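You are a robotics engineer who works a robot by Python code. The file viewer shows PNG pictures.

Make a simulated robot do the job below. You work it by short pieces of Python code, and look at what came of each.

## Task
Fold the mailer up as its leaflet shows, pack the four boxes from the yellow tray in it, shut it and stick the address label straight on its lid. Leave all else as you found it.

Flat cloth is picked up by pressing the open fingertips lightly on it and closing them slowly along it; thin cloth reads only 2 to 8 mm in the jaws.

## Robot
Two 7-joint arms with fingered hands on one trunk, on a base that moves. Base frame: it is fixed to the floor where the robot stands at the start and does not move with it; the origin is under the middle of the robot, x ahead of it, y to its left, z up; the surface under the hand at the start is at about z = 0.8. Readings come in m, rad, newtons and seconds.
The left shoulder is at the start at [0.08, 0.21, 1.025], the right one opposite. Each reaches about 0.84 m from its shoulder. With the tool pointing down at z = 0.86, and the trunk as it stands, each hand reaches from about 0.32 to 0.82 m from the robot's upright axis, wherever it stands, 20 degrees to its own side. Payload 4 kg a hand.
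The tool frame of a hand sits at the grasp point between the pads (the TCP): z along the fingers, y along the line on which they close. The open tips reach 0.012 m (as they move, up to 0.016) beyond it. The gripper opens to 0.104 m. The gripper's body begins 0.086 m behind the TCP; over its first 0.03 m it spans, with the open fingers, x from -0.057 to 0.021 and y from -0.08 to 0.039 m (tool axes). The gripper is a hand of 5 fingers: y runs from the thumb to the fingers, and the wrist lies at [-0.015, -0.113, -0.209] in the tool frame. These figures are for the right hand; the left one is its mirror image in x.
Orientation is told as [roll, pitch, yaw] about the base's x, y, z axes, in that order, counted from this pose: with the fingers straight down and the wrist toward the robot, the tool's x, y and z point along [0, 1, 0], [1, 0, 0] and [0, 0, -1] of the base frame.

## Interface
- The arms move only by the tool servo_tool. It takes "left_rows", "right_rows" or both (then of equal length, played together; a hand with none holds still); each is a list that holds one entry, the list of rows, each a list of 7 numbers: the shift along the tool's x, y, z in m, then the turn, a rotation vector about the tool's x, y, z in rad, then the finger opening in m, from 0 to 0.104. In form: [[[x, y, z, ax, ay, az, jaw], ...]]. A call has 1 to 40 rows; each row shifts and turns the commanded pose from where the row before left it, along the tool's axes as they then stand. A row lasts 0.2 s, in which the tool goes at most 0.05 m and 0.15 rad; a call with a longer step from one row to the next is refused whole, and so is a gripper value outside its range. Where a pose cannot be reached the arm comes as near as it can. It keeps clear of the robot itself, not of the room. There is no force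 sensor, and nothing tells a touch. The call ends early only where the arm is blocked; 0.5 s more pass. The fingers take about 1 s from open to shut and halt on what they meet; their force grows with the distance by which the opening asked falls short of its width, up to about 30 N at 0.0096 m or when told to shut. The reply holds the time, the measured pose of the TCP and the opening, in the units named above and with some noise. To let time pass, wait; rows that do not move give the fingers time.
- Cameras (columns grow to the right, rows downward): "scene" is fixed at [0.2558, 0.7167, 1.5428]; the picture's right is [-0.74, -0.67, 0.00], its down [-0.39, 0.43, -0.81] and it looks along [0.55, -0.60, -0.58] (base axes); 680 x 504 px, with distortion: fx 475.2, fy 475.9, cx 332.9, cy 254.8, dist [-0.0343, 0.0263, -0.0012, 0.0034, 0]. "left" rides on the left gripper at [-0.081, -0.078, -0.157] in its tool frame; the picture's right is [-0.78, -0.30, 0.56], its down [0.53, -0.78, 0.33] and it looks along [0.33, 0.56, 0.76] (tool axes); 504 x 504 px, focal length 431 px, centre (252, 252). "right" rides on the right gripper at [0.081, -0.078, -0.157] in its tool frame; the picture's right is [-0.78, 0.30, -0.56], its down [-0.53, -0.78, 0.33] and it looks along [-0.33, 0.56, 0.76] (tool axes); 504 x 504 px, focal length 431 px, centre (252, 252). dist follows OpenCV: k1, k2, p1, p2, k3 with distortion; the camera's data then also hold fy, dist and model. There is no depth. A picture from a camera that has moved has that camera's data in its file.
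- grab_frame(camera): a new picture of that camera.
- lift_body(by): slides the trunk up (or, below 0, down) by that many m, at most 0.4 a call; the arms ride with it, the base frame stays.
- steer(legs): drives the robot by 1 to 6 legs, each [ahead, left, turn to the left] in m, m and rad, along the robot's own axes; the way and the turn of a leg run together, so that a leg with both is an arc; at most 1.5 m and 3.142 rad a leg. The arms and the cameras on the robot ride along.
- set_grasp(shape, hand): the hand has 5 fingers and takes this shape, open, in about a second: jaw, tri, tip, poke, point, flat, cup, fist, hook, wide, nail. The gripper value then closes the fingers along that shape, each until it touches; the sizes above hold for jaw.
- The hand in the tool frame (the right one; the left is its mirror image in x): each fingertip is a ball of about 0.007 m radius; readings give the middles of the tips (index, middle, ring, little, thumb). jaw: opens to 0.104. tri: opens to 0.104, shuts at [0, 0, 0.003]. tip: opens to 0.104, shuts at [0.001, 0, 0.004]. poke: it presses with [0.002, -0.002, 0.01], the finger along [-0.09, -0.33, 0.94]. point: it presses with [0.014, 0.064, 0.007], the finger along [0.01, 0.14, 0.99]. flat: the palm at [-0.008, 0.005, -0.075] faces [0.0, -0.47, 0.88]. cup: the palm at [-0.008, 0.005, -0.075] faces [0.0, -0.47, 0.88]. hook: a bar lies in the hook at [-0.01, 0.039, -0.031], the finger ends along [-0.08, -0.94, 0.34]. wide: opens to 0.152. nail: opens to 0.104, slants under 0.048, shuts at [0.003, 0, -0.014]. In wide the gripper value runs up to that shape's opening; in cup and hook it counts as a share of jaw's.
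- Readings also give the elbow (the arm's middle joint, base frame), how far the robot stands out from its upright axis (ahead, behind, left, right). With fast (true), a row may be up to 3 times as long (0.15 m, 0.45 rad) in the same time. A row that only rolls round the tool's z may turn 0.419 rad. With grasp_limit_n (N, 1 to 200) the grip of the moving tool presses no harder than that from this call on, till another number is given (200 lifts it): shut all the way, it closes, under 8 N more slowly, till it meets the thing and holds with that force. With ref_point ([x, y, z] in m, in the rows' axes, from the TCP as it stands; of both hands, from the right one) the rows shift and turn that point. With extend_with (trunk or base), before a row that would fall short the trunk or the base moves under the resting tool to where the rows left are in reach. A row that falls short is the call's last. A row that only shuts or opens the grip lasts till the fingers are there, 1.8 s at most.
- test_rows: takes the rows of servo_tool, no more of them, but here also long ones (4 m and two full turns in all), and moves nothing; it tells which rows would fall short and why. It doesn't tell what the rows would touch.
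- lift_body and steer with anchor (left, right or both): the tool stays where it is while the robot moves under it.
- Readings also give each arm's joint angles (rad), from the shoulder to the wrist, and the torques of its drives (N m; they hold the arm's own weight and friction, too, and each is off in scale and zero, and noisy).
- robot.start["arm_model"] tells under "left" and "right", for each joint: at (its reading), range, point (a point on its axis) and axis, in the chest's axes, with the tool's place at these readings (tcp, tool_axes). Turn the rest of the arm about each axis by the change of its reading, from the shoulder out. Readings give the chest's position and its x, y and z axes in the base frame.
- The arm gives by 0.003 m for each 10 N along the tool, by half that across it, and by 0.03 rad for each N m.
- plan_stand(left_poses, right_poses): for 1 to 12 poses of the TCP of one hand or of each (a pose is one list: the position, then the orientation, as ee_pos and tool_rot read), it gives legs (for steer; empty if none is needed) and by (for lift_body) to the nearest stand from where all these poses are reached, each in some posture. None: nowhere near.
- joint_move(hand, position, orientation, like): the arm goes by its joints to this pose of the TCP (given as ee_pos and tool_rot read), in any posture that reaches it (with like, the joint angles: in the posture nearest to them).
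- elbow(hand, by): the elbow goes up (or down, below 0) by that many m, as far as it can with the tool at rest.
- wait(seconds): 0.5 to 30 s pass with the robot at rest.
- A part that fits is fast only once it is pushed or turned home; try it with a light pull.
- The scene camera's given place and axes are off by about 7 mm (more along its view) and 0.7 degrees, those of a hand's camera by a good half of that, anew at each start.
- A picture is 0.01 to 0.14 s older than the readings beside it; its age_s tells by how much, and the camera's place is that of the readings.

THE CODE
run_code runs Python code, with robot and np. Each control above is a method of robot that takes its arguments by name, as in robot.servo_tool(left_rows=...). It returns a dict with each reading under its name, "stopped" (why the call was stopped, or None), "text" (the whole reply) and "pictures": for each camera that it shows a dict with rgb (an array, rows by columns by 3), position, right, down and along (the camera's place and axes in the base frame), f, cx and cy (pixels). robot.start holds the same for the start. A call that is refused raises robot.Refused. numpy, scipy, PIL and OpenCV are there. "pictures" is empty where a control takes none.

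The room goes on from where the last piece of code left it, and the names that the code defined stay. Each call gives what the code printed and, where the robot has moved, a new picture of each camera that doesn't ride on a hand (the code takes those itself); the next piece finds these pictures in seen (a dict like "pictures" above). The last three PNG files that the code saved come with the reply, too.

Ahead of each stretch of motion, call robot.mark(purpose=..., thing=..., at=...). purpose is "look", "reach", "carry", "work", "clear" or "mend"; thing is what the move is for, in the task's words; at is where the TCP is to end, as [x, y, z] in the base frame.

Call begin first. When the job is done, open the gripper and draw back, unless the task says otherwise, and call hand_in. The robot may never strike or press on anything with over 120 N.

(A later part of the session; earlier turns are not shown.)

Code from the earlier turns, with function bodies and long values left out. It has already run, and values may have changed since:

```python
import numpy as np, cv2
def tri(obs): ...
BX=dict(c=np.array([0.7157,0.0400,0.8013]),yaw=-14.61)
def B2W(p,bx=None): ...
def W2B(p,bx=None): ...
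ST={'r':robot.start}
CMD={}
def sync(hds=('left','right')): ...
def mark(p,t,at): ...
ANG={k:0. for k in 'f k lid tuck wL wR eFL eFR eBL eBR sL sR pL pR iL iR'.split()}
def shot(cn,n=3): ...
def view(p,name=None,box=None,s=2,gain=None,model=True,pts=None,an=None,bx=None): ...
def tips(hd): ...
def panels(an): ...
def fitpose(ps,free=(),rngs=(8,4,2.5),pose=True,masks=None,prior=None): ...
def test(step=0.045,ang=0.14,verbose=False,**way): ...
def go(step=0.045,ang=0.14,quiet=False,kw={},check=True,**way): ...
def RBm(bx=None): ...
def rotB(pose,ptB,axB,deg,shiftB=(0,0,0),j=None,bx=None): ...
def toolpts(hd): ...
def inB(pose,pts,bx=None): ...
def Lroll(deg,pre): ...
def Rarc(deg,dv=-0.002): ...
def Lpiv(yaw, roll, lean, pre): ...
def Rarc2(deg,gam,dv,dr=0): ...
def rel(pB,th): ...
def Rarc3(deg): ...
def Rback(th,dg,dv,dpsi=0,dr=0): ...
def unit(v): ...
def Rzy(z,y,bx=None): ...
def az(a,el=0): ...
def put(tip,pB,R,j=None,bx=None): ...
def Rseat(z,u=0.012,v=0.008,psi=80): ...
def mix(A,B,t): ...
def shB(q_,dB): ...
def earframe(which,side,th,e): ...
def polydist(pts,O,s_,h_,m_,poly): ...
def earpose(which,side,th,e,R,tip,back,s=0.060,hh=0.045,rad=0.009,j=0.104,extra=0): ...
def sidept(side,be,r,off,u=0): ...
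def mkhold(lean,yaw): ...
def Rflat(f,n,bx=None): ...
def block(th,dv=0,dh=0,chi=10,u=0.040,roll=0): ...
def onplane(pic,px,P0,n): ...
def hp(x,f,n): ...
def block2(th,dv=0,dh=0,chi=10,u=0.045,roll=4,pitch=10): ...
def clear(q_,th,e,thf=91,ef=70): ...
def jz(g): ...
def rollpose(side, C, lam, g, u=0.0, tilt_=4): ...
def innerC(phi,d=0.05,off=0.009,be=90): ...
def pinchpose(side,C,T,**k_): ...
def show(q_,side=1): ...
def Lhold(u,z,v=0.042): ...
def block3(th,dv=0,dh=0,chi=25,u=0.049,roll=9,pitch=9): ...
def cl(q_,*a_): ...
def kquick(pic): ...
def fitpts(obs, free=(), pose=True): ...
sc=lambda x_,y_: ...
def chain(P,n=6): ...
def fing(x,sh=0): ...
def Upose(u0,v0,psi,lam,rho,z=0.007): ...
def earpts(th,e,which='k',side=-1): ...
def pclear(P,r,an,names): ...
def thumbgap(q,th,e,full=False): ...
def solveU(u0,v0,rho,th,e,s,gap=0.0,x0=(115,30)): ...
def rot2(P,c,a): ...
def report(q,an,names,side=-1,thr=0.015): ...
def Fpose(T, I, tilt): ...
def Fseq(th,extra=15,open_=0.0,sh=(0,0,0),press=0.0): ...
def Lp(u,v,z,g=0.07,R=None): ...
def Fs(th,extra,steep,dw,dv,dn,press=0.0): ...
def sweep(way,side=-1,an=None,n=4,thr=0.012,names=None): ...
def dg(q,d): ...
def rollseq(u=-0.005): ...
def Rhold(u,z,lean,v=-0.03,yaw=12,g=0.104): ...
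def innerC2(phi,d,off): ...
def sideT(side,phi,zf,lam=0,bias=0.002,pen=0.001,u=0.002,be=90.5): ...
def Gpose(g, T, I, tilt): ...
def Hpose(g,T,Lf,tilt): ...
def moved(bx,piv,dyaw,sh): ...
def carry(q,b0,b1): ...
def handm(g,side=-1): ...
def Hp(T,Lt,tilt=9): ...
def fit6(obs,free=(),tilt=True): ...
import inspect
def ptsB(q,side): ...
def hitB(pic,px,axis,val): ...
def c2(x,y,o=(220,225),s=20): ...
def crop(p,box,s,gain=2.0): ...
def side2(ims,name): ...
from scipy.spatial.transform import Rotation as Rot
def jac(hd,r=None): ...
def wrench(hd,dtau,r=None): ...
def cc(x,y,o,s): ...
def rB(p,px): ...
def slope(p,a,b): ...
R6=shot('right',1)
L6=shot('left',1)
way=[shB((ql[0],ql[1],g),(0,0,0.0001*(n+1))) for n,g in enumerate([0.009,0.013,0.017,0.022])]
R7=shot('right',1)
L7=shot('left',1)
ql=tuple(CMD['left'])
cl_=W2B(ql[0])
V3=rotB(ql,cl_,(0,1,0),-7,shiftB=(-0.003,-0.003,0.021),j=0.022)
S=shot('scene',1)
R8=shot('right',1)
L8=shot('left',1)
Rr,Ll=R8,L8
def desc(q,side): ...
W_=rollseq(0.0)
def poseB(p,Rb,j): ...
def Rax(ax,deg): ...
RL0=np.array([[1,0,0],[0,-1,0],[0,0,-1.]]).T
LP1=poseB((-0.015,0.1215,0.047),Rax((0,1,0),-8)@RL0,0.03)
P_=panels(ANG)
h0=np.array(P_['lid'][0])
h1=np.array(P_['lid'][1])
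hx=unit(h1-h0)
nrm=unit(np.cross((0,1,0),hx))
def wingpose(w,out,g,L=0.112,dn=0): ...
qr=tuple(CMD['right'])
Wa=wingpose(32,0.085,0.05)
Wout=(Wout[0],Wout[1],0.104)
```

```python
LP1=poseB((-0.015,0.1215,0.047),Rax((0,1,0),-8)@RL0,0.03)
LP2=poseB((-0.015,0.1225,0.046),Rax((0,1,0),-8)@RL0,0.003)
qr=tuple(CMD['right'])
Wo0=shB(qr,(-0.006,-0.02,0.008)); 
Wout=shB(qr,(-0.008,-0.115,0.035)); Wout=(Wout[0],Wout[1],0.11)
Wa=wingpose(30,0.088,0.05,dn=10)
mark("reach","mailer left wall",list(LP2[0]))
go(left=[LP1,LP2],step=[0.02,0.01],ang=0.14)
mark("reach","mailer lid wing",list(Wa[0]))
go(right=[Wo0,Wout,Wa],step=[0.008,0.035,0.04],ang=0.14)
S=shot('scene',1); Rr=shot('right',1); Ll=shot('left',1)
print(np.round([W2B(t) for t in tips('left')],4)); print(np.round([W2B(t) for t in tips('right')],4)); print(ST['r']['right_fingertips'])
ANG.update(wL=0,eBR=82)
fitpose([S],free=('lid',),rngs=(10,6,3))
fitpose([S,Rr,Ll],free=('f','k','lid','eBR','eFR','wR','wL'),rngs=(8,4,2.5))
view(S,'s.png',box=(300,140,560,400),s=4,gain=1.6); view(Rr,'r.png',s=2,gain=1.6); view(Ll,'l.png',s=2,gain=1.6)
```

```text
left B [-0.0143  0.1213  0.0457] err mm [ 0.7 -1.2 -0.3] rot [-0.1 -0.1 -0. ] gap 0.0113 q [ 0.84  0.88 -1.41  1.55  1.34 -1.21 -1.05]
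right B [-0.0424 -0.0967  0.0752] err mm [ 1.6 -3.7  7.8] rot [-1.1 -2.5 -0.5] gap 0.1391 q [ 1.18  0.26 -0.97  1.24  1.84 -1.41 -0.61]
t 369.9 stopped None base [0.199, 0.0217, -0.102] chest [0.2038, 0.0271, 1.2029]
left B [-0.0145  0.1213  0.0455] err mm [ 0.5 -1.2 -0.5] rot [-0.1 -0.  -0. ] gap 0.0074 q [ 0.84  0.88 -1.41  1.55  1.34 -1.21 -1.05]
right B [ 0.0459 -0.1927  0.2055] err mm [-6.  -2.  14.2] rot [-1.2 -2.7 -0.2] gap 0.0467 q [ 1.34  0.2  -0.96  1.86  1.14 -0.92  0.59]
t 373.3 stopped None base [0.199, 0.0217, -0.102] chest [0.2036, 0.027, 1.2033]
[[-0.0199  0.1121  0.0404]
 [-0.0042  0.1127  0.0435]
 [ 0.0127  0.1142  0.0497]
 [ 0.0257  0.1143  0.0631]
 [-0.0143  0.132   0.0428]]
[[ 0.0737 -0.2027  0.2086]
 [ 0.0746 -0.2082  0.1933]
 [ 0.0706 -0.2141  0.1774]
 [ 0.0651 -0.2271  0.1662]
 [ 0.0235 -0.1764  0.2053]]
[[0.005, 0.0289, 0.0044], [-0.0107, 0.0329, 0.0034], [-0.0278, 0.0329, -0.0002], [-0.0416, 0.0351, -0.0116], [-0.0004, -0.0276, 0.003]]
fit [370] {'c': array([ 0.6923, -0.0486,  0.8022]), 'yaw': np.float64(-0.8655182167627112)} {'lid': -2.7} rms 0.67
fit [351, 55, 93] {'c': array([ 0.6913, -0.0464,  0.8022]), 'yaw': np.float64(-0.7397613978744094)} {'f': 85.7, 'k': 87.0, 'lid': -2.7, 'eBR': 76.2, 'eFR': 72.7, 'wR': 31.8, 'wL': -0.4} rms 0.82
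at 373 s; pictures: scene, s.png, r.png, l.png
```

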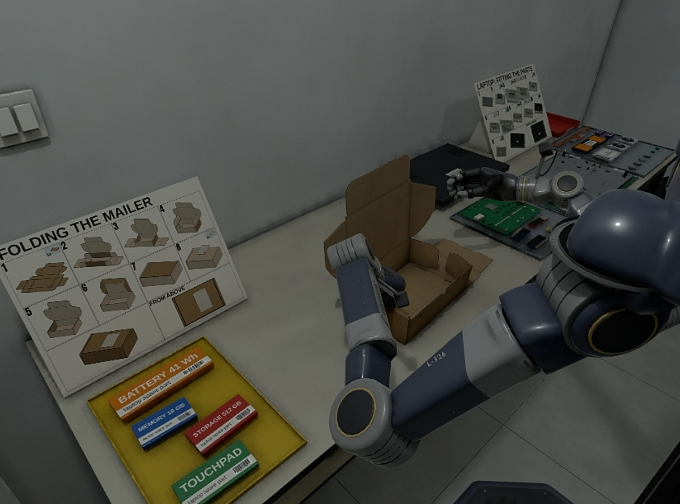

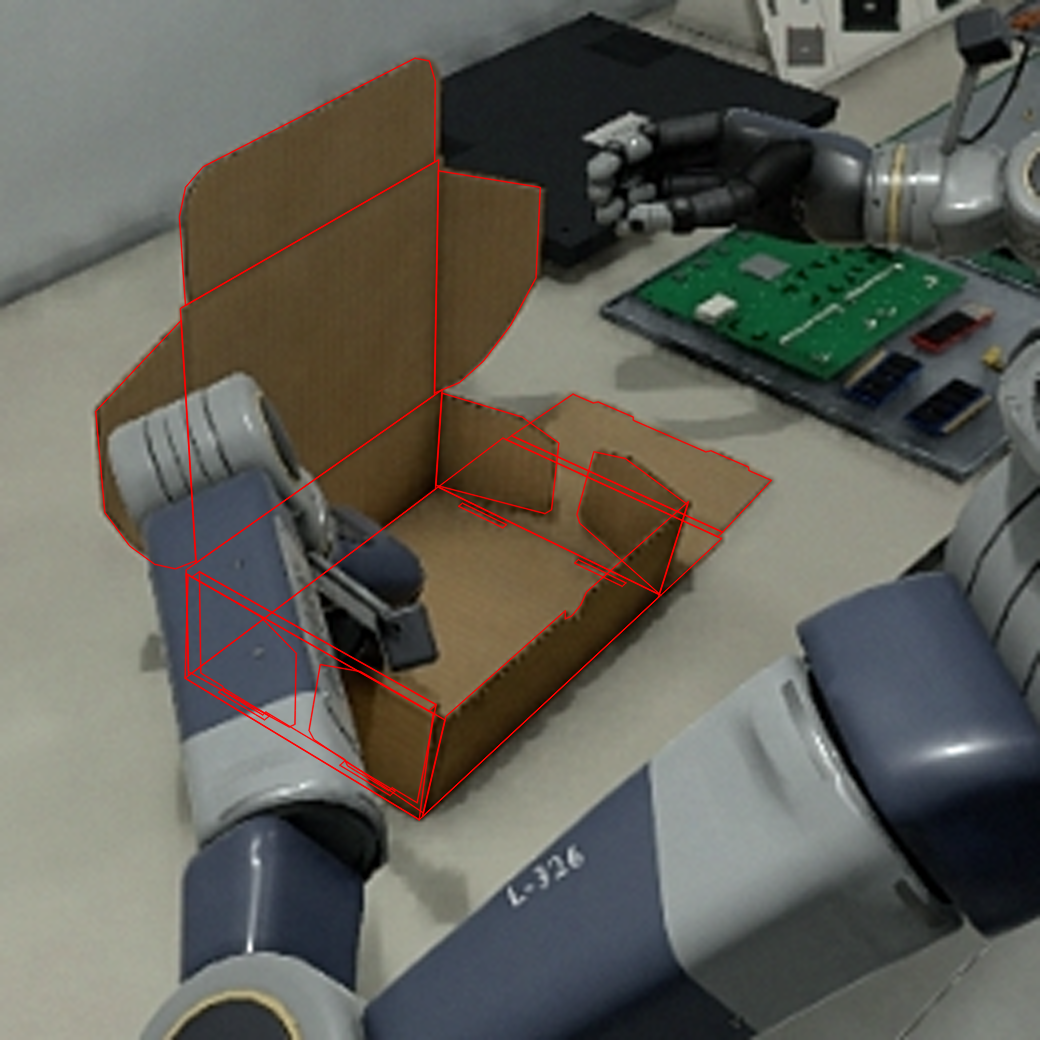

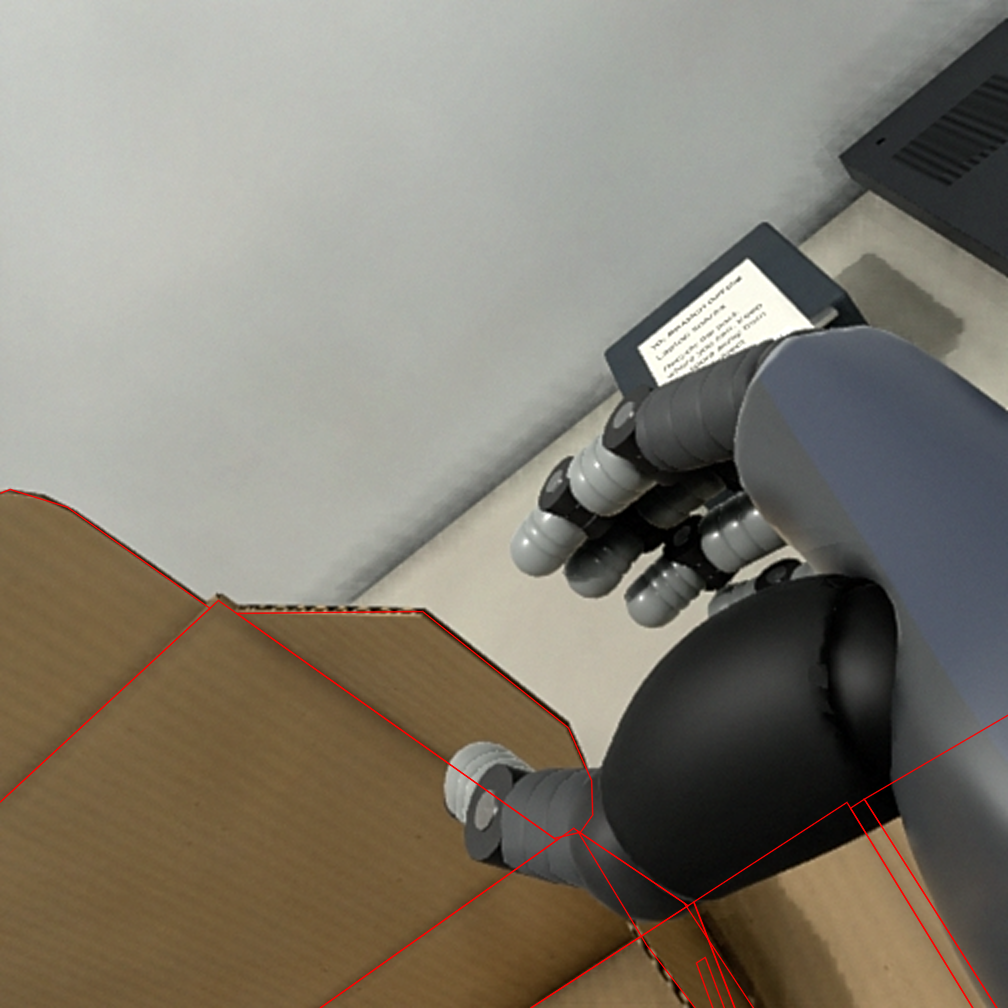

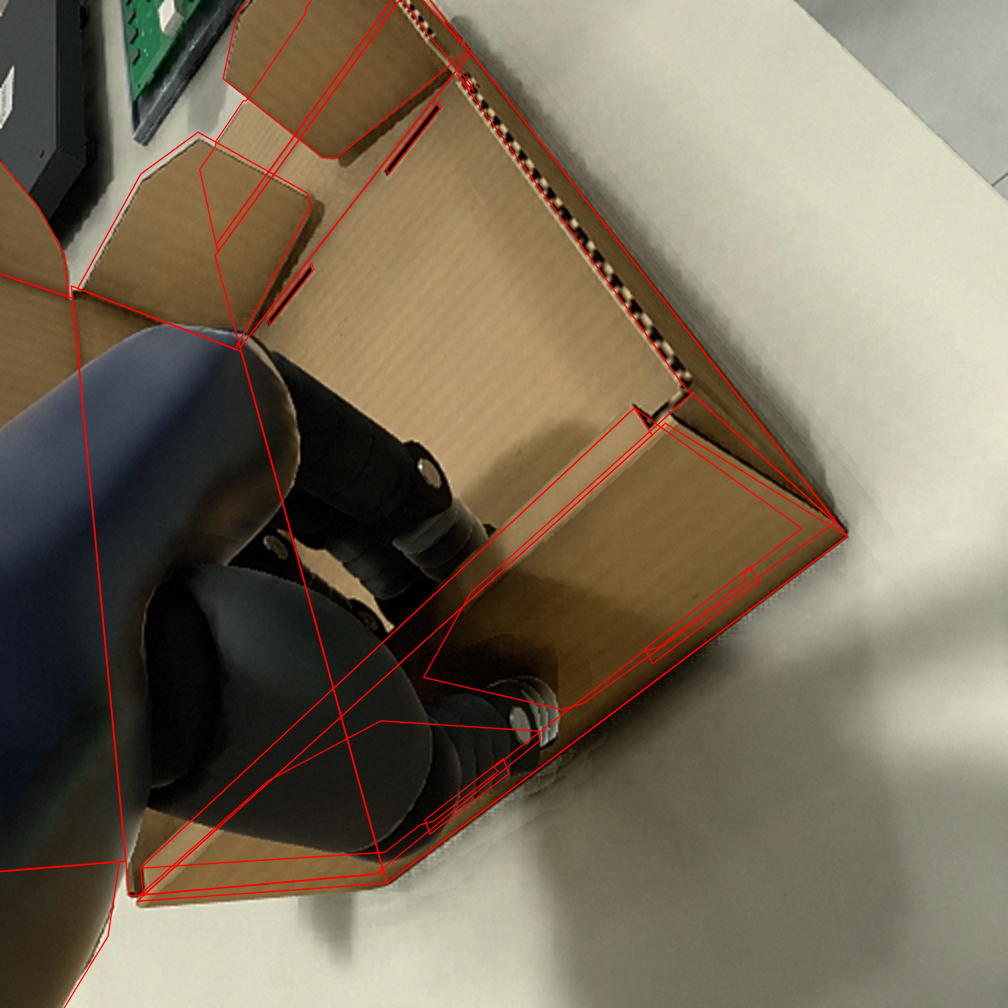

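```python
sync(['right'])
P_=panels(ANG); h0=np.array(P_['lid'][0]); h1=np.array(P_['lid'][1]); hx=unit(h1-h0); nrm=unit(np.cross((0,1,0),hx))
Wa2=wingpose(31,0.062,0.04,dn=10); Wb=wingpose(31,0.011,0.025,dn=10); Wc=wingpose(30,0.011,0.0,dn=10)
turn=[wingpose(w,0.011,0.0,dn=10) for w in (15,0,-15,-30)]
test(right=[Wa2,Wb,Wc]+turn,verbose=True)
mark("reach","mailer lid wing",list(Wb[0]))
go(right=[Wa2,Wb,Wc],step=[0.03,0.02,0.01],ang=0.12,kw={'grasp_limit_n':14})
mark("work","mailer lid wing",list(turn[-1][0]))
go(right=turn,step=0.02,ang=0.135)
S=shot('scene',1); Rr=shot('right',1); Ll=shot('left',1)
print(np.round([W2B(t) for t in tips('right')],4))
ANG.update(wR=-22)
view(S,'s.png',box=(300,140,560,400),s=4,gain=1.6); view(Rr,'r.png',s=2,gain=1.6)
```

```text
13 rows: every row is in reach
left B [-0.0141  0.1207  0.0455] err mm [ 0.3 -1.2 -0.5] rot [-0.1 -0.  -0. ] gap 0.0071 q [ 0.84  0.88 -1.41  1.55  1.34 -1.21 -1.05]
right B [ 0.0908 -0.1219  0.1885] err mm [-0.5  2.1  0.9] rot [ 0. -0. -0.] gap 0.0136 q [ 0.99  0.42 -1.02  1.66  1.02 -0.65  0.88]
t 375.0 stopped None base [0.199, 0.0217, -0.102] chest [0.2038, 0.027, 1.2028]
left B [-0.0138  0.1208  0.0455] err mm [ 0.6 -1.1 -0.5] rot [-0.1 -0.  -0.2] gap 0.0067 q [ 0.84  0.88 -1.41  1.56  1.34 -1.21 -1.05]
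right B [ 0.103  -0.1223  0.1863] err mm [ 0.7  1.7 -0.2] rot [-0.   0.1 -2.8] gap 0.0 q [ 0.32  1.22 -0.74  0.08  2.09 -1.7  -0.33]
t 377.4 stopped None base [0.1989, 0.0217, -0.102] chest [0.2046, 0.0255, 1.2029]
[[ 0.1056 -0.1164  0.1912]
 [ 0.1057 -0.1188  0.1744]
 [ 0.106  -0.1246  0.1592]
 [ 0.1101 -0.1386  0.1454]
 [ 0.0944 -0.1236  0.1874]]
at 377 s; pictures: scene, s.png, r.png
```

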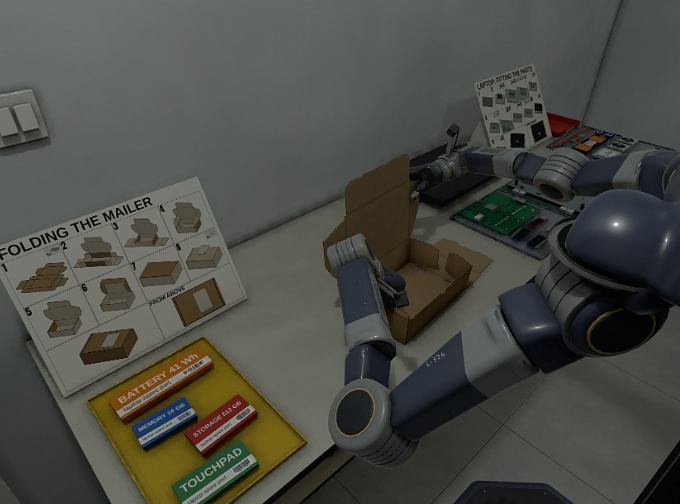

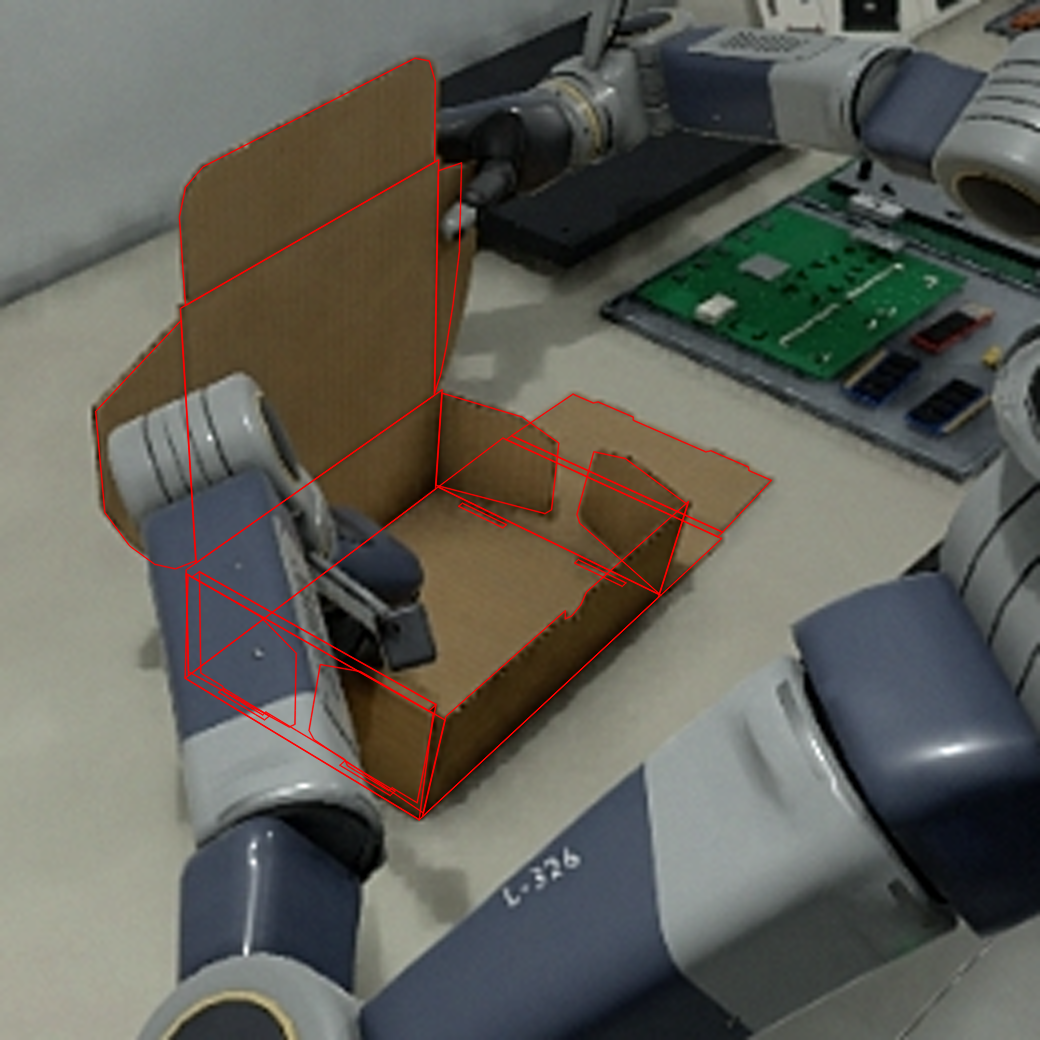

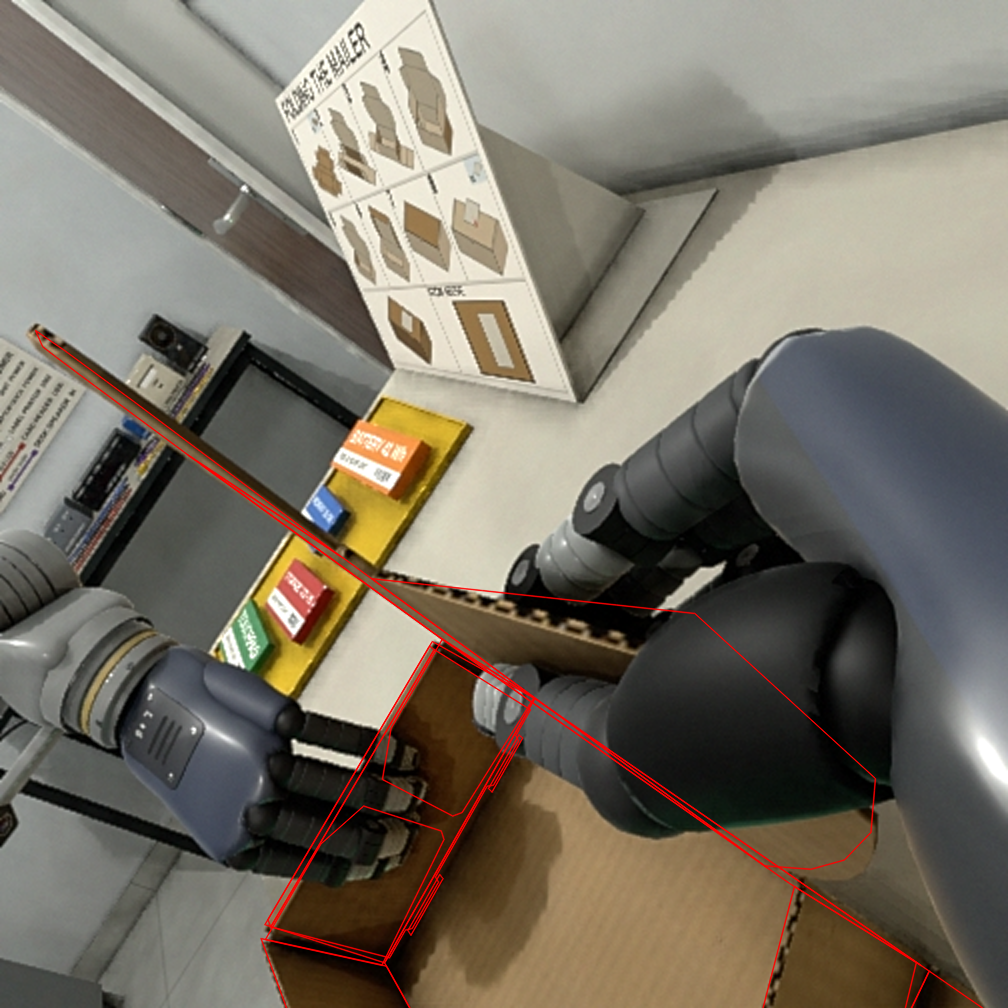

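```python
X1=wingpose(-12,0.03,0.045,dn=10); X2=wingpose(10,0.10,0.06,dn=20)
mark("clear","mailer lid wing",list(X2[0]))
go(right=[X1,X2],step=[0.02,0.035],ang=0.14,kw={'grasp_limit_n':200})
S=shot('scene',1); Rr=shot('right',1); Ll=shot('left',1)
ANG.update(wR=5)
view(S,'s.png',box=(300,140,560,400),s=4,gain=1.6); view(Rr,'r.png',s=2,gain=1.6)
```

```text
left B [-0.014   0.1208  0.0457] err mm [ 0.4 -1.1 -0.3] rot [-0.1 -0.  -0. ] gap 0.0051 q [ 0.84  0.88 -1.41  1.55  1.35 -1.21 -1.05]
right B [ 0.0761 -0.2111  0.1901] err mm [-3.4  1.9  1.3] rot [-0.2 -0.  -2.9] gap 0.0594 q [ 1.07  0.78 -0.98  1.34  1.64 -1.03  0.37]
t 379.3 stopped None base [0.199, 0.0217, -0.102] chest [0.2041, 0.0255, 1.2033]
at 379 s; pictures: scene, s.png, r.png
```

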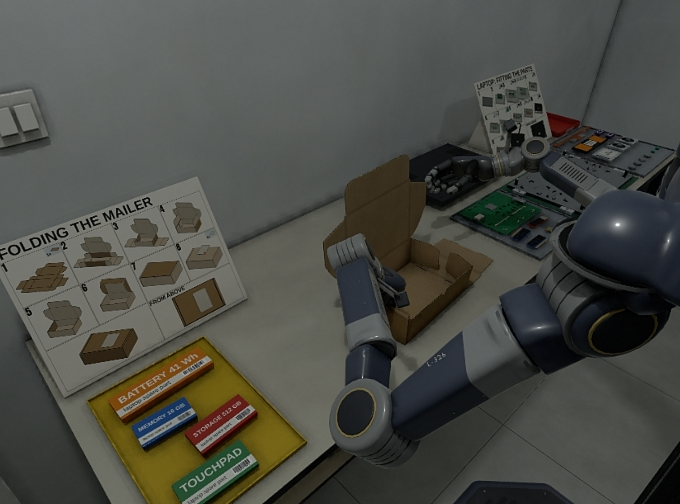

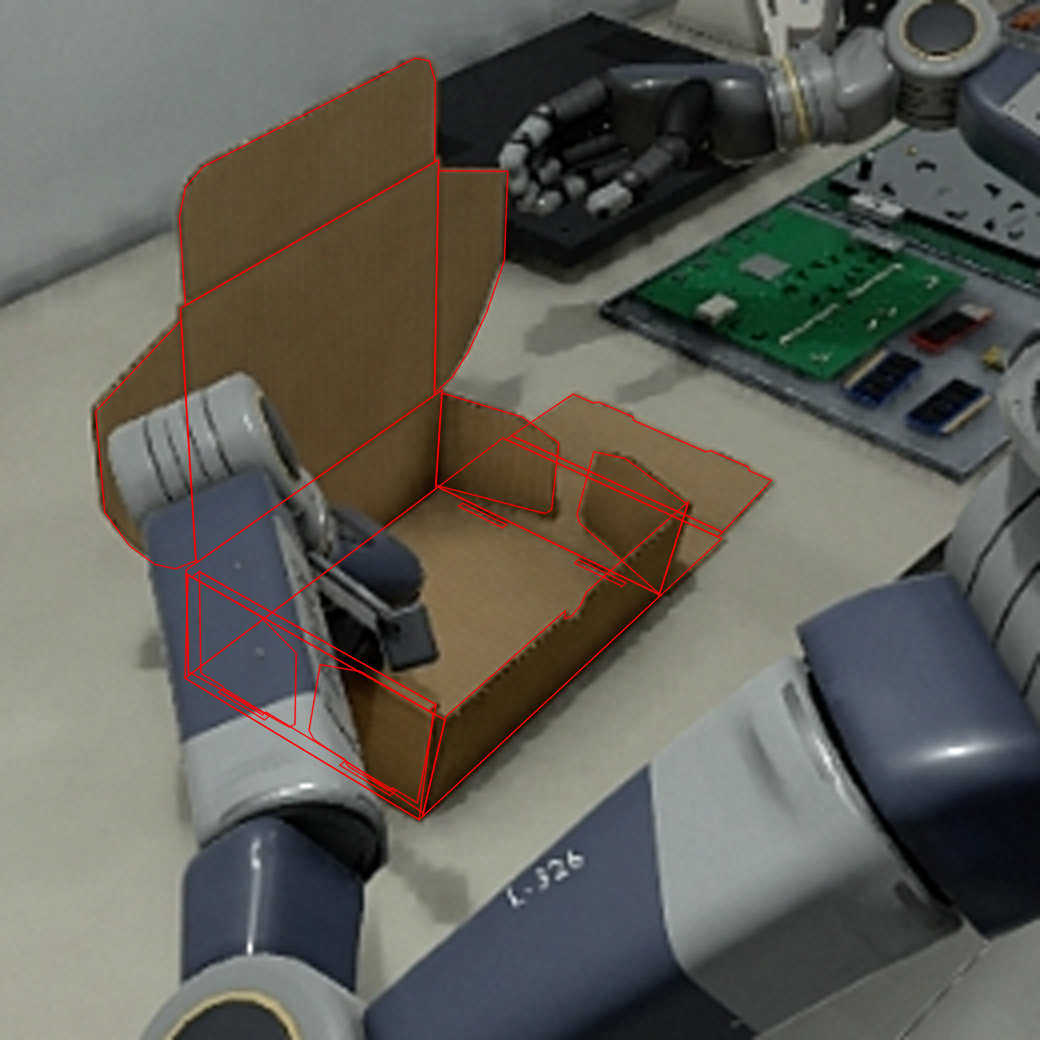

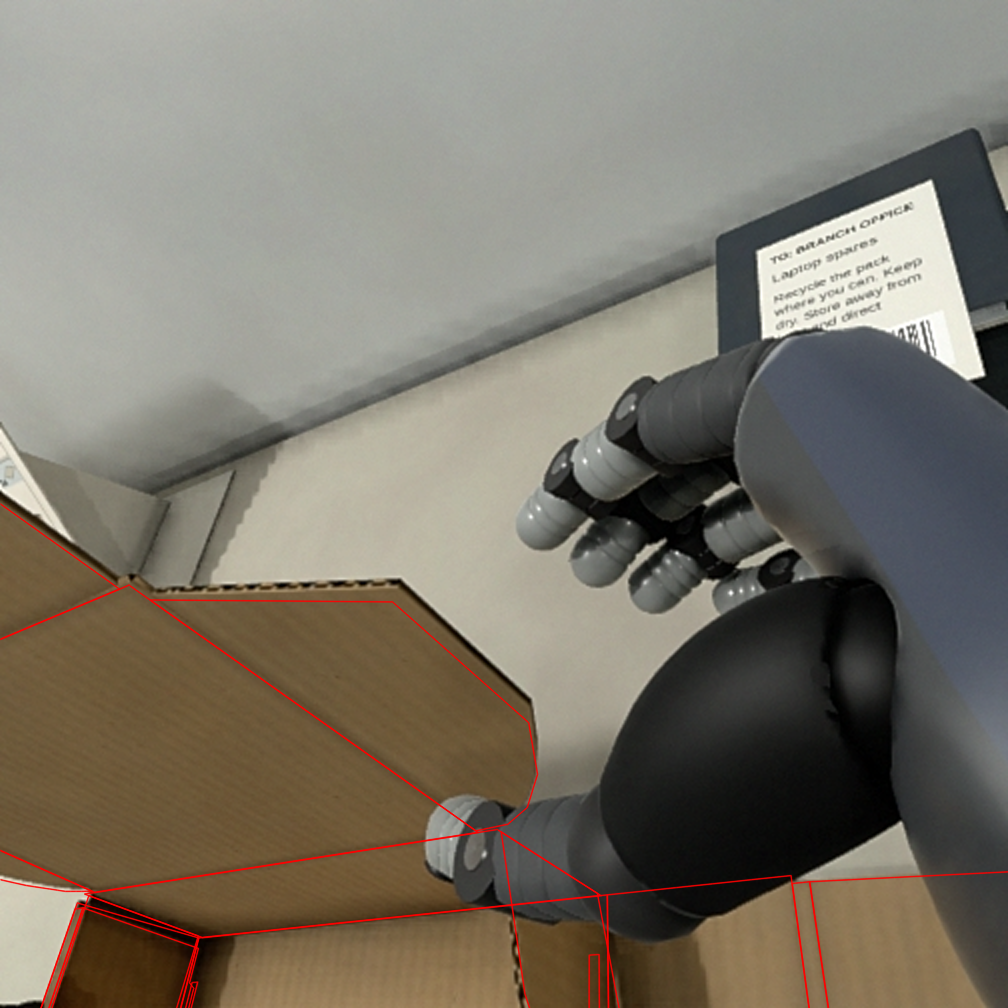

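```python
sync(['right']); ANG.update(wR=4)
U_=np.array([1.,0,0])
def panpose(s,u=-0.068,r=0.132,beta=18,g=0.0,off=0.0,base=None):
    a=np.radians(s); e=np.array([0,-np.cos(a),np.sin(a)]); n=np.array([0,np.sin(a),np.cos(a)]); b=np.radians(beta)
    y=np.cos(b)*n+np.sin(b)*U_; z=np.cos(b)*U_-np.sin(b)*n
    return poseB(np.array([u,-0.1258,-0.001])+r*e+off*n,np.column_stack([np.cross(y,z),y,z]),g)
def tilted(q,th): return rotB(q,(0,0.127,-0.002),(1,0,0),-th)
G_a=tilted(panpose(0,u=-0.125,g=0.045,off=0.01),7); G_b=tilted(panpose(0,g=0.04),7)
qr=tuple(CMD['right'])
G_m=mix(qr,G_a,0.5); G_m=shB(G_m,(-0.02,-0.035,0.03))
print(np.round(W2B(G_m[0]),3),np.round(W2B(G_a[0]),3),np.round(W2B(G_b[0]),3))
test(right=[G_m,G_a,G_b]+[panpose(s) for s in (17,35,52,70,88)],verbose=True)
def lowest(q,side):
    p,R,j=q; hm=handm(j,side); out={}
    for k_,v_ in hm.items():
        Pw=p+v_[:,:3]@R.T; rr=v_[:,3]
        edge=0.5347+0.0863*Pw[:,1]; dx=np.maximum(edge-Pw[:,0],0); dz=Pw[:,2]-0.8005
        d=np.where(dx>0,np.hypot(dx,np.maximum(dz,0)),dz)-rr
        out[k_]=round(d.min()*1000)
    return out
for q in (G_a,G_b,panpose(17),panpose(52),panpose(88)): print(lowest(q,-1))
for g in (0.152,0.13,0.104,0.07,0.03,0.0):
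    hm=handm(g,1); print(g,[np.round(hm[k][0,:3],4).tolist() for k in 'imrlt'])
```

```text
[-0.044 -0.267  0.153] [-0.125 -0.254  0.056] [-0.068 -0.255  0.046]
30 rows: right hand would fall short: row 27, 28, 29, 30 (row 27: joint 7 at its end (1 is at the shoulder); short by 0.006 m and 0.052 rad; another posture of the arm reaches the last pose; with extend_with the robot looks for a place from which the rows are in reach)
Traceback (most recent call last):
  File "code194", line 14, in lowest
    p,R,j=q; hm=handm(j,side); out={}
                ~~~~~^^^^^^^^
  File "code149", line 3, in handm
    H=_handm(g,side);t_=max(0,(g-0.104)/0.048)
  File "code114", line 9, in handm
    c=P[-1,1:3];a=brentq(lambda a:rot2(P,c,a)[0,1]-(g/2+0.007),-0.7,0.9)
                  ~~~~~~^^^^^^^^^^^^^^^^^^^^^^^^^^^^^^^^^^^^^^^^^^^^^^^^
  File "code114", line 9, in <lambda>
    c=P[-1,1:3];a=brentq(lambda a:rot2(P,c,a)[0,1]-(g/2+0.007),-0.7,0.9)
                                                    ~^~
TypeError: unsupported operand type(s) for /: 'NoneType' and 'int'
at 379 s; pictures: scene
```

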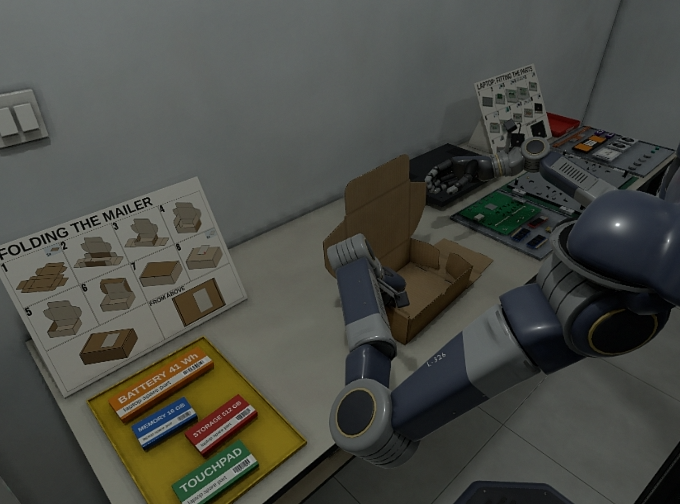

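```python
def panpose(s,u=-0.068,r=0.132,beta=18,g=0.0,off=0.0,gam=0):
    a=np.radians(s); e=np.array([0,-np.cos(a),np.sin(a)]); n=np.array([0,np.sin(a),np.cos(a)]); b=np.radians(beta); c=np.radians(gam)
    z0=np.cos(c)*U_-np.sin(c)*e
    y=np.cos(b)*n+np.sin(b)*z0; z=np.cos(b)*z0-np.sin(b)*n
    return poseB(np.array([u,-0.1258,-0.001])+r*e+off*n,np.column_stack([np.cross(y,z),y,z]),g)
def tilted(q,th): return rotB(q,(0,0.127,-0.002),(1,0,0),-th,j=q[2])
G_a=tilted(panpose(0,u=-0.125,g=0.045,off=0.01),7); G_b=tilted(panpose(0,g=0.04),7)
G_m=mix(qr,G_a,0.5); G_m=shB(G_m,(-0.02,-0.035,0.03))
RA=[panpose(17),panpose(35,beta=10,gam=8),panpose(53,beta=3,gam=22),panpose(71,beta=-2,gam=38),panpose(89,beta=-5,gam=55)]
test(right=[G_m,G_a,G_b]+RA,verbose=True)
for q in [G_a,G_b]+RA: print(lowest(q,-1))
for g in (0.152,0.13,0.104,0.07,0.03,0.0):
    hm=handm(g,1); print(g,[np.round(hm[k][0,:3],4).tolist() for k in 'imrlt'])
```

```text
30 rows: every row is in reach
{'i': 75, 'm': 77, 'r': 80, 'l': 86, 't': 20, 'palm': 68, 'wrist': 79, 'cam': 102}
{'i': 63, 'm': 65, 'r': 68, 'l': 74, 't': 12, 'palm': 27, 'wrist': 25, 'cam': 44}
{'i': 36, 'm': 41, 'r': 47, 'l': 55, 't': 24, 'palm': 22, 'wrist': 22, 'cam': 43}
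{'i': 71, 'm': 80, 'r': 91, 'l': 102, 't': 57, 'palm': 50, 'wrist': 47, 'cam': 45}
{'i': 98, 'm': 110, 'r': 124, 'l': 140, 't': 94, 'palm': 102, 'wrist': 97, 'cam': 61}
{'i': 114, 'm': 127, 'r': 142, 'l': 162, 't': 114, 'palm': 158, 'wrist': 168, 'cam': 116}
{'i': 120, 'm': 129, 'r': 142, 'l': 165, 't': 123, 'palm': 184, 'wrist': 222, 'cam': 187}
0.152 [[-0.006, 0.083, -0.011], [0.011, 0.083, -0.0098], [0.028, 0.083, -0.0142], [0.045, 0.075, -0.0356], [-0.0, -0.084, -0.0127]]
0.13 [[-0.006, 0.072, -0.0033], [0.011, 0.072, -0.0022], [0.028, 0.072, -0.0063], [0.0441, 0.0668, -0.0256], [-0.0, -0.073, -0.0048]]
0.104 [[-0.006, 0.059, 0.0035], [0.011, 0.059, 0.0045], [0.028, 0.059, 0.0005], [0.043, 0.057, -0.0175], [-0.0, -0.06, 0.0025]]
0.07 [[-0.006, 0.042, 0.0069], [0.011, 0.042, 0.0079], [0.028, 0.042, 0.0039], [0.043, 0.04, -0.0141], [-0.0, -0.043, 0.0059]]
0.03 [[-0.006, 0.022, 0.0066], [0.011, 0.022, 0.0076], [0.028, 0.022, 0.0036], [0.043, 0.02, -0.0144], [-0.0, -0.023, 0.0056]]
0.0 [[-0.006, 0.007, 0.0035], [0.011, 0.007, 0.0045], [0.028, 0.007, 0.0005], [0.043, 0.005, -0.0175], [-0.0, -0.008, 0.0025]]
at 379 s; pictures: scene
```

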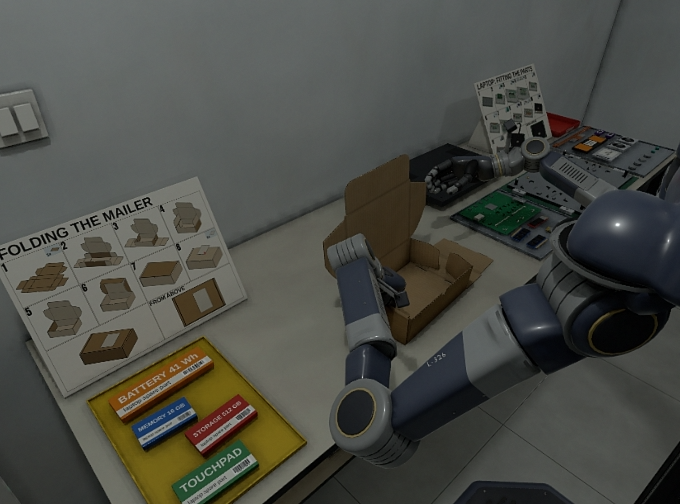

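```python
LH0=tuple(CMD['left'])
LH1=shB(LH0,(0,0,-0.005)); LH2=tilted(LH1,8.5)
mark("reach","mailer right side panel",list(G_a[0]))
go(right=[G_m,G_a],left=[LH1,LH2],step=0.045,ang=0.14)
S=shot('scene',1); Rr=shot('right',1); Ll=shot('left',1)
print(np.round([W2B(t) for t in tips('right')],4)); print(ST['r']['right_elbow'])
view(S,'s.png',box=(300,140,560,400),s=4,gain=1.6); view(Rr,'r.png',s=2,gain=1.6)
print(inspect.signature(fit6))
```

```text
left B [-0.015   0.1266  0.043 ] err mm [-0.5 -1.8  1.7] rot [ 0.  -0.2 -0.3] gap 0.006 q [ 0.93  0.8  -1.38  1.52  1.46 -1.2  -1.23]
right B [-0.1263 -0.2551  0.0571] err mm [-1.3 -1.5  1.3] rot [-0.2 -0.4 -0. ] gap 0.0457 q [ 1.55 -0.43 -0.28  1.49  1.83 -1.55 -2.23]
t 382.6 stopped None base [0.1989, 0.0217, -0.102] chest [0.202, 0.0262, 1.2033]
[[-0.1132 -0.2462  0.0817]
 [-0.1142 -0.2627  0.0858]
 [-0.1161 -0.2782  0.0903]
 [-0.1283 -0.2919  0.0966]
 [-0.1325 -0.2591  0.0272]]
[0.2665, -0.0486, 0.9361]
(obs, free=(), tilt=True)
at 383 s; pictures: scene, s.png, r.png
```

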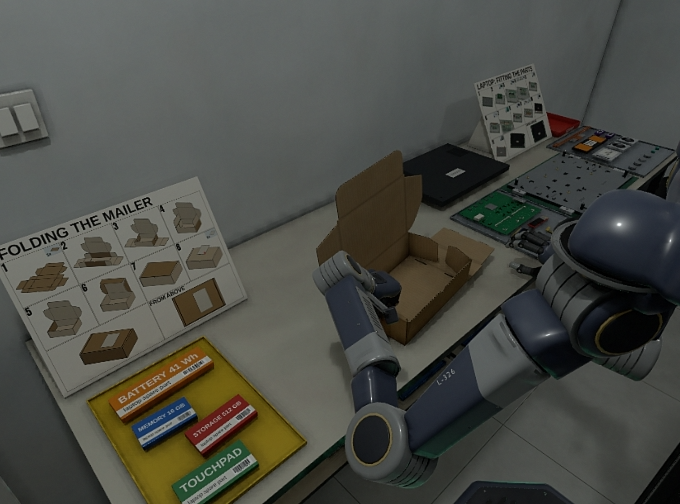

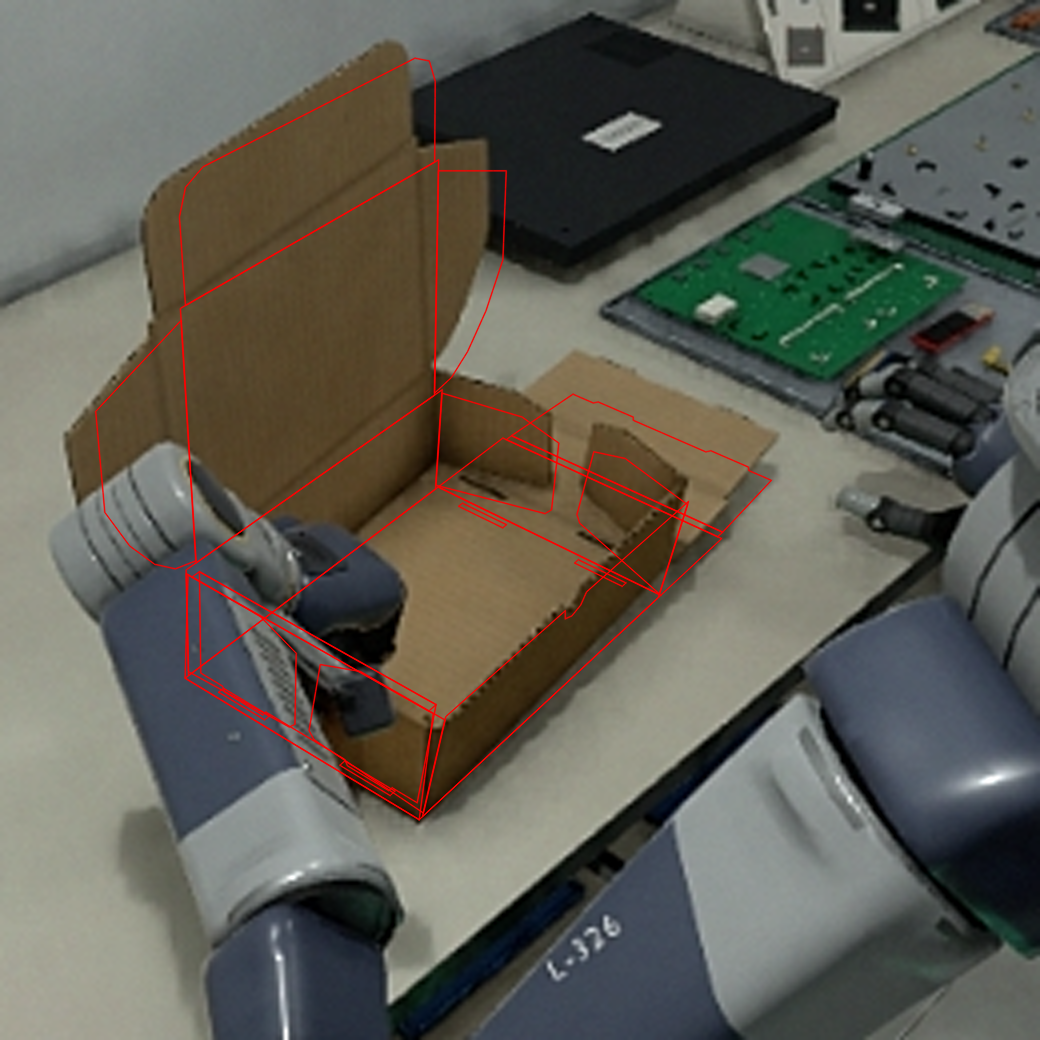

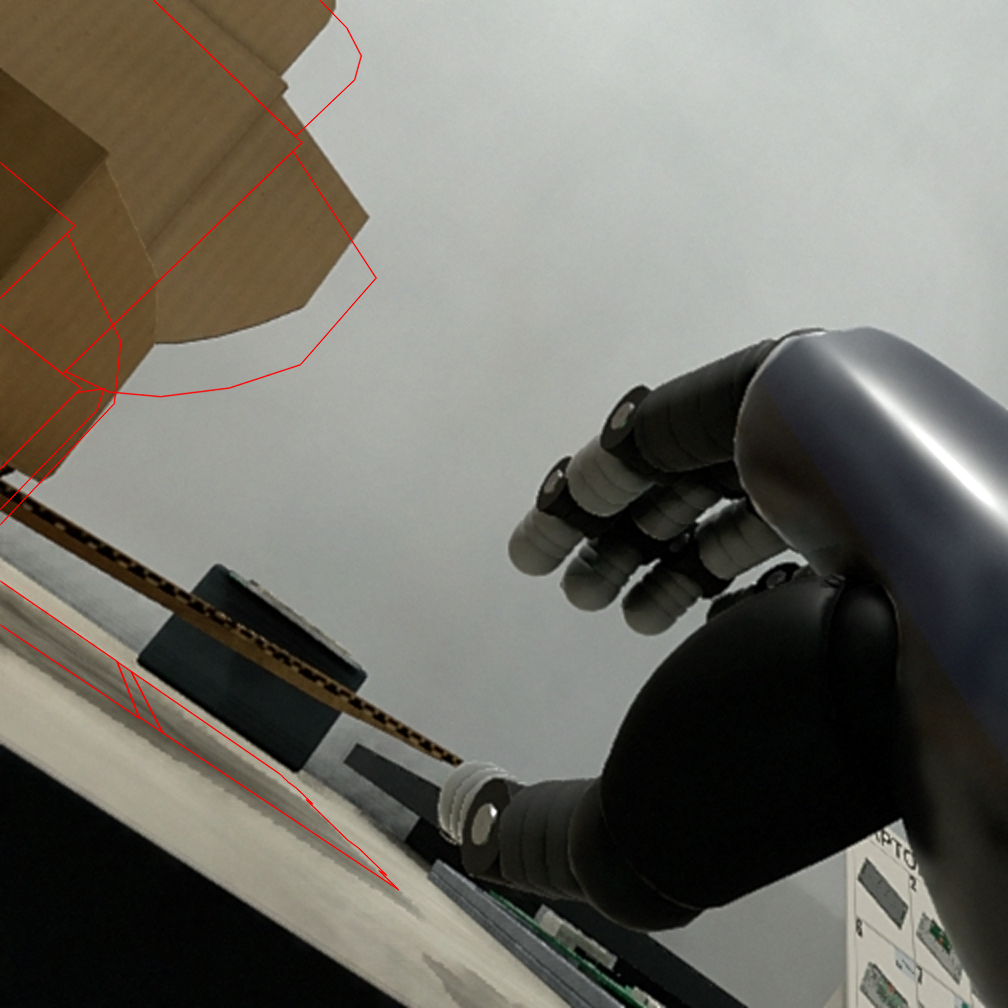

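```python
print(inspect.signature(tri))
print(hitB(Rr,(230,381),0,-0.079),hitB(Rr,(150,326),0,-0.079),hitB(Rr,(2,243),0,-0.0817))
print(hitB(S,(494.0,248.5),0,-0.079))
# left hand plan (flat box)
def Lears(g,lam,vt=-0.002,zt=0.003,u=-0.019,tv=0):
    Rb=Rax((1,0,0),-lam)@Rax((0,1,0),tv)@RL0
    T=handm(g,1)['t'][0,:3]
    return poseB(np.array([u,vt,zt])-Rb@T,Rb,g)
def tipsM(q,side):
    p,R,j=q; hm=handm(j,side); return np.round([W2B(p+R@hm[k][0,:3]) for k in 'imrlt'],4)
for g,lam in ((0.152,17),(0.13,17),(0.115,18),(0.10,20)):
    q=Lears(g,lam); print(g,lam,tipsM(q,1).tolist())
    an_=dict(ANG)
    print(report(q,an_,['eFR','eBR','f','k','lid','sL','iL'],side=1,thr=0.015))
```

```text
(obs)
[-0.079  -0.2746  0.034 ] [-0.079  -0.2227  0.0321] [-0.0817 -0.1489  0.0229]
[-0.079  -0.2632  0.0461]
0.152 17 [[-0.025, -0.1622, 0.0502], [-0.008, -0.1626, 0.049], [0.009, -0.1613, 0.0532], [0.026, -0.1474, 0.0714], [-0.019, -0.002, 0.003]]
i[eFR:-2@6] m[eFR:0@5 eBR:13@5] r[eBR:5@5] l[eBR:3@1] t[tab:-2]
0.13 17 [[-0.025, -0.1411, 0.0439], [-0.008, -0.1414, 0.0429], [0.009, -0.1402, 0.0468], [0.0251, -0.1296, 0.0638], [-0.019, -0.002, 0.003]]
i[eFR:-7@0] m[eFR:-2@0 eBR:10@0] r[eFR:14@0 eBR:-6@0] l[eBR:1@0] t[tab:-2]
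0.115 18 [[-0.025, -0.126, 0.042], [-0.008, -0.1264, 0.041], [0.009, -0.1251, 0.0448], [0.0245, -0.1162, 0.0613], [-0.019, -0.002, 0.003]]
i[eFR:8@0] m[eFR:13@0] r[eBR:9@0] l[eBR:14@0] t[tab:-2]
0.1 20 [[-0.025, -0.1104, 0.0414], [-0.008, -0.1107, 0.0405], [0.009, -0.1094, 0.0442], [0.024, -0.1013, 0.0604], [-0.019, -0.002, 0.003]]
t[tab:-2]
at 383 s; pictures: none, as the robot has not moved
```

```python
G_b=tilted(panpose(0,g=0.034),6.1); G_c=tilted(panpose(0,g=0.0),6.1)
print(W2B(G_b[0]))
mark("reach","mailer right side panel",list(G_b[0]))
go(right=[G_b,G_c],step=0.02,ang=0.1,kw={'grasp_limit_n':8})
print(np.round([W2B(t) for t in tips('right')],4))
R1_=shot('right',1)
LH3=shB(LH0,(0,0,0.001)); LH4=(LH3[0],LH3[1],0.045); LH5=shB(LH4,(-0.005,-0.005,0.06)); LH5=(LH5[0],LH5[1],0.06)
mark("clear","mailer left wall",list(LH5[0]))
go(left=[LH3],right=[panpose(17.5)],step=0.004,ang=0.06,kw={})
go(left=[LH4,LH5],step=[0.01,0.03],ang=0.1,kw={'grasp_limit_n':200})
S=shot('scene',1); Rr=shot('right',1); Ll=shot('left',1)
print(np.round([W2B(t) for t in tips('right')],4))
ANG.update(sR=17.5)
view(S,'s.png',box=(300,140,560,400),s=4,gain=1.6); view(Rr,'r.png',s=2,gain=1.6);  view(Ll,'l.png',s=2,gain=1.6)
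```

```text
[-0.068  -0.2555  0.0399]
left B [-0.0145  0.1288  0.0428] err mm [-0.1  0.4  1.5] rot [ 0.2 -0.2 -0.2] gap 0.0052 q [ 0.93  0.8  -1.38  1.52  1.45 -1.2  -1.23]
right B [-0.0689 -0.257   0.0384] err mm [-0.9 -1.5 -1.5] rot [ 0.1 -0.1  0.4] gap 0.0 q [ 1.56 -0.33 -0.51  1.36  1.91 -1.36 -2.31]
t 386.4 stopped None base [0.199, 0.0217, -0.102] chest [0.2022, 0.0266, 1.2033]
[[-0.0621 -0.2503  0.0397]
 [-0.0645 -0.2668  0.0437]
 [-0.0675 -0.2835  0.0409]
 [-0.0798 -0.2982  0.0486]
 [-0.0696 -0.2569  0.0278]]
left B [-0.0133  0.1225  0.0454] err mm [ 1.1  0.6 -1.6] rot [0.2 0.  0. ] gap 0.0053 q [ 0.84  0.88 -1.4   1.56  1.34 -1.22 -1.05]
right B [-0.069  -0.2533  0.0388] err mm [-1.  -1.7  0.1] rot [-0.  -0.2  0.2] gap 0.0 q [ 1.54 -0.32 -0.5   1.37  1.87 -1.4  -2.48]
t 387.7 stopped None base [0.199, 0.0217, -0.102] chest [0.2032, 0.0259, 1.2038]
left B [-0.0193  0.1197  0.1073] err mm [0.1 2.8 0.3] rot [ 0.  -0.1  0. ] gap 0.0583 q [ 0.81  0.99 -1.32  1.66  1.4  -1.3  -0.92]
right B [-0.0686 -0.2526  0.0392] err mm [-0.6 -0.9  0.5] rot [ 0.  -0.2  0.2] gap 0.0 q [ 1.54 -0.32 -0.5   1.37  1.87 -1.39 -2.48]
t 390.0 stopped None base [0.199, 0.0217, -0.102] chest [0.2025, 0.0261, 1.2038]
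[[-0.0617 -0.2458  0.0392]
 [-0.0644 -0.2625  0.0463]
 [-0.0676 -0.2794  0.0472]
 [-0.0797 -0.2909  0.0573]
 [-0.0689 -0.2551  0.0293]]
at 390 s; pictures: scene, s.png, r.png, l.png
```

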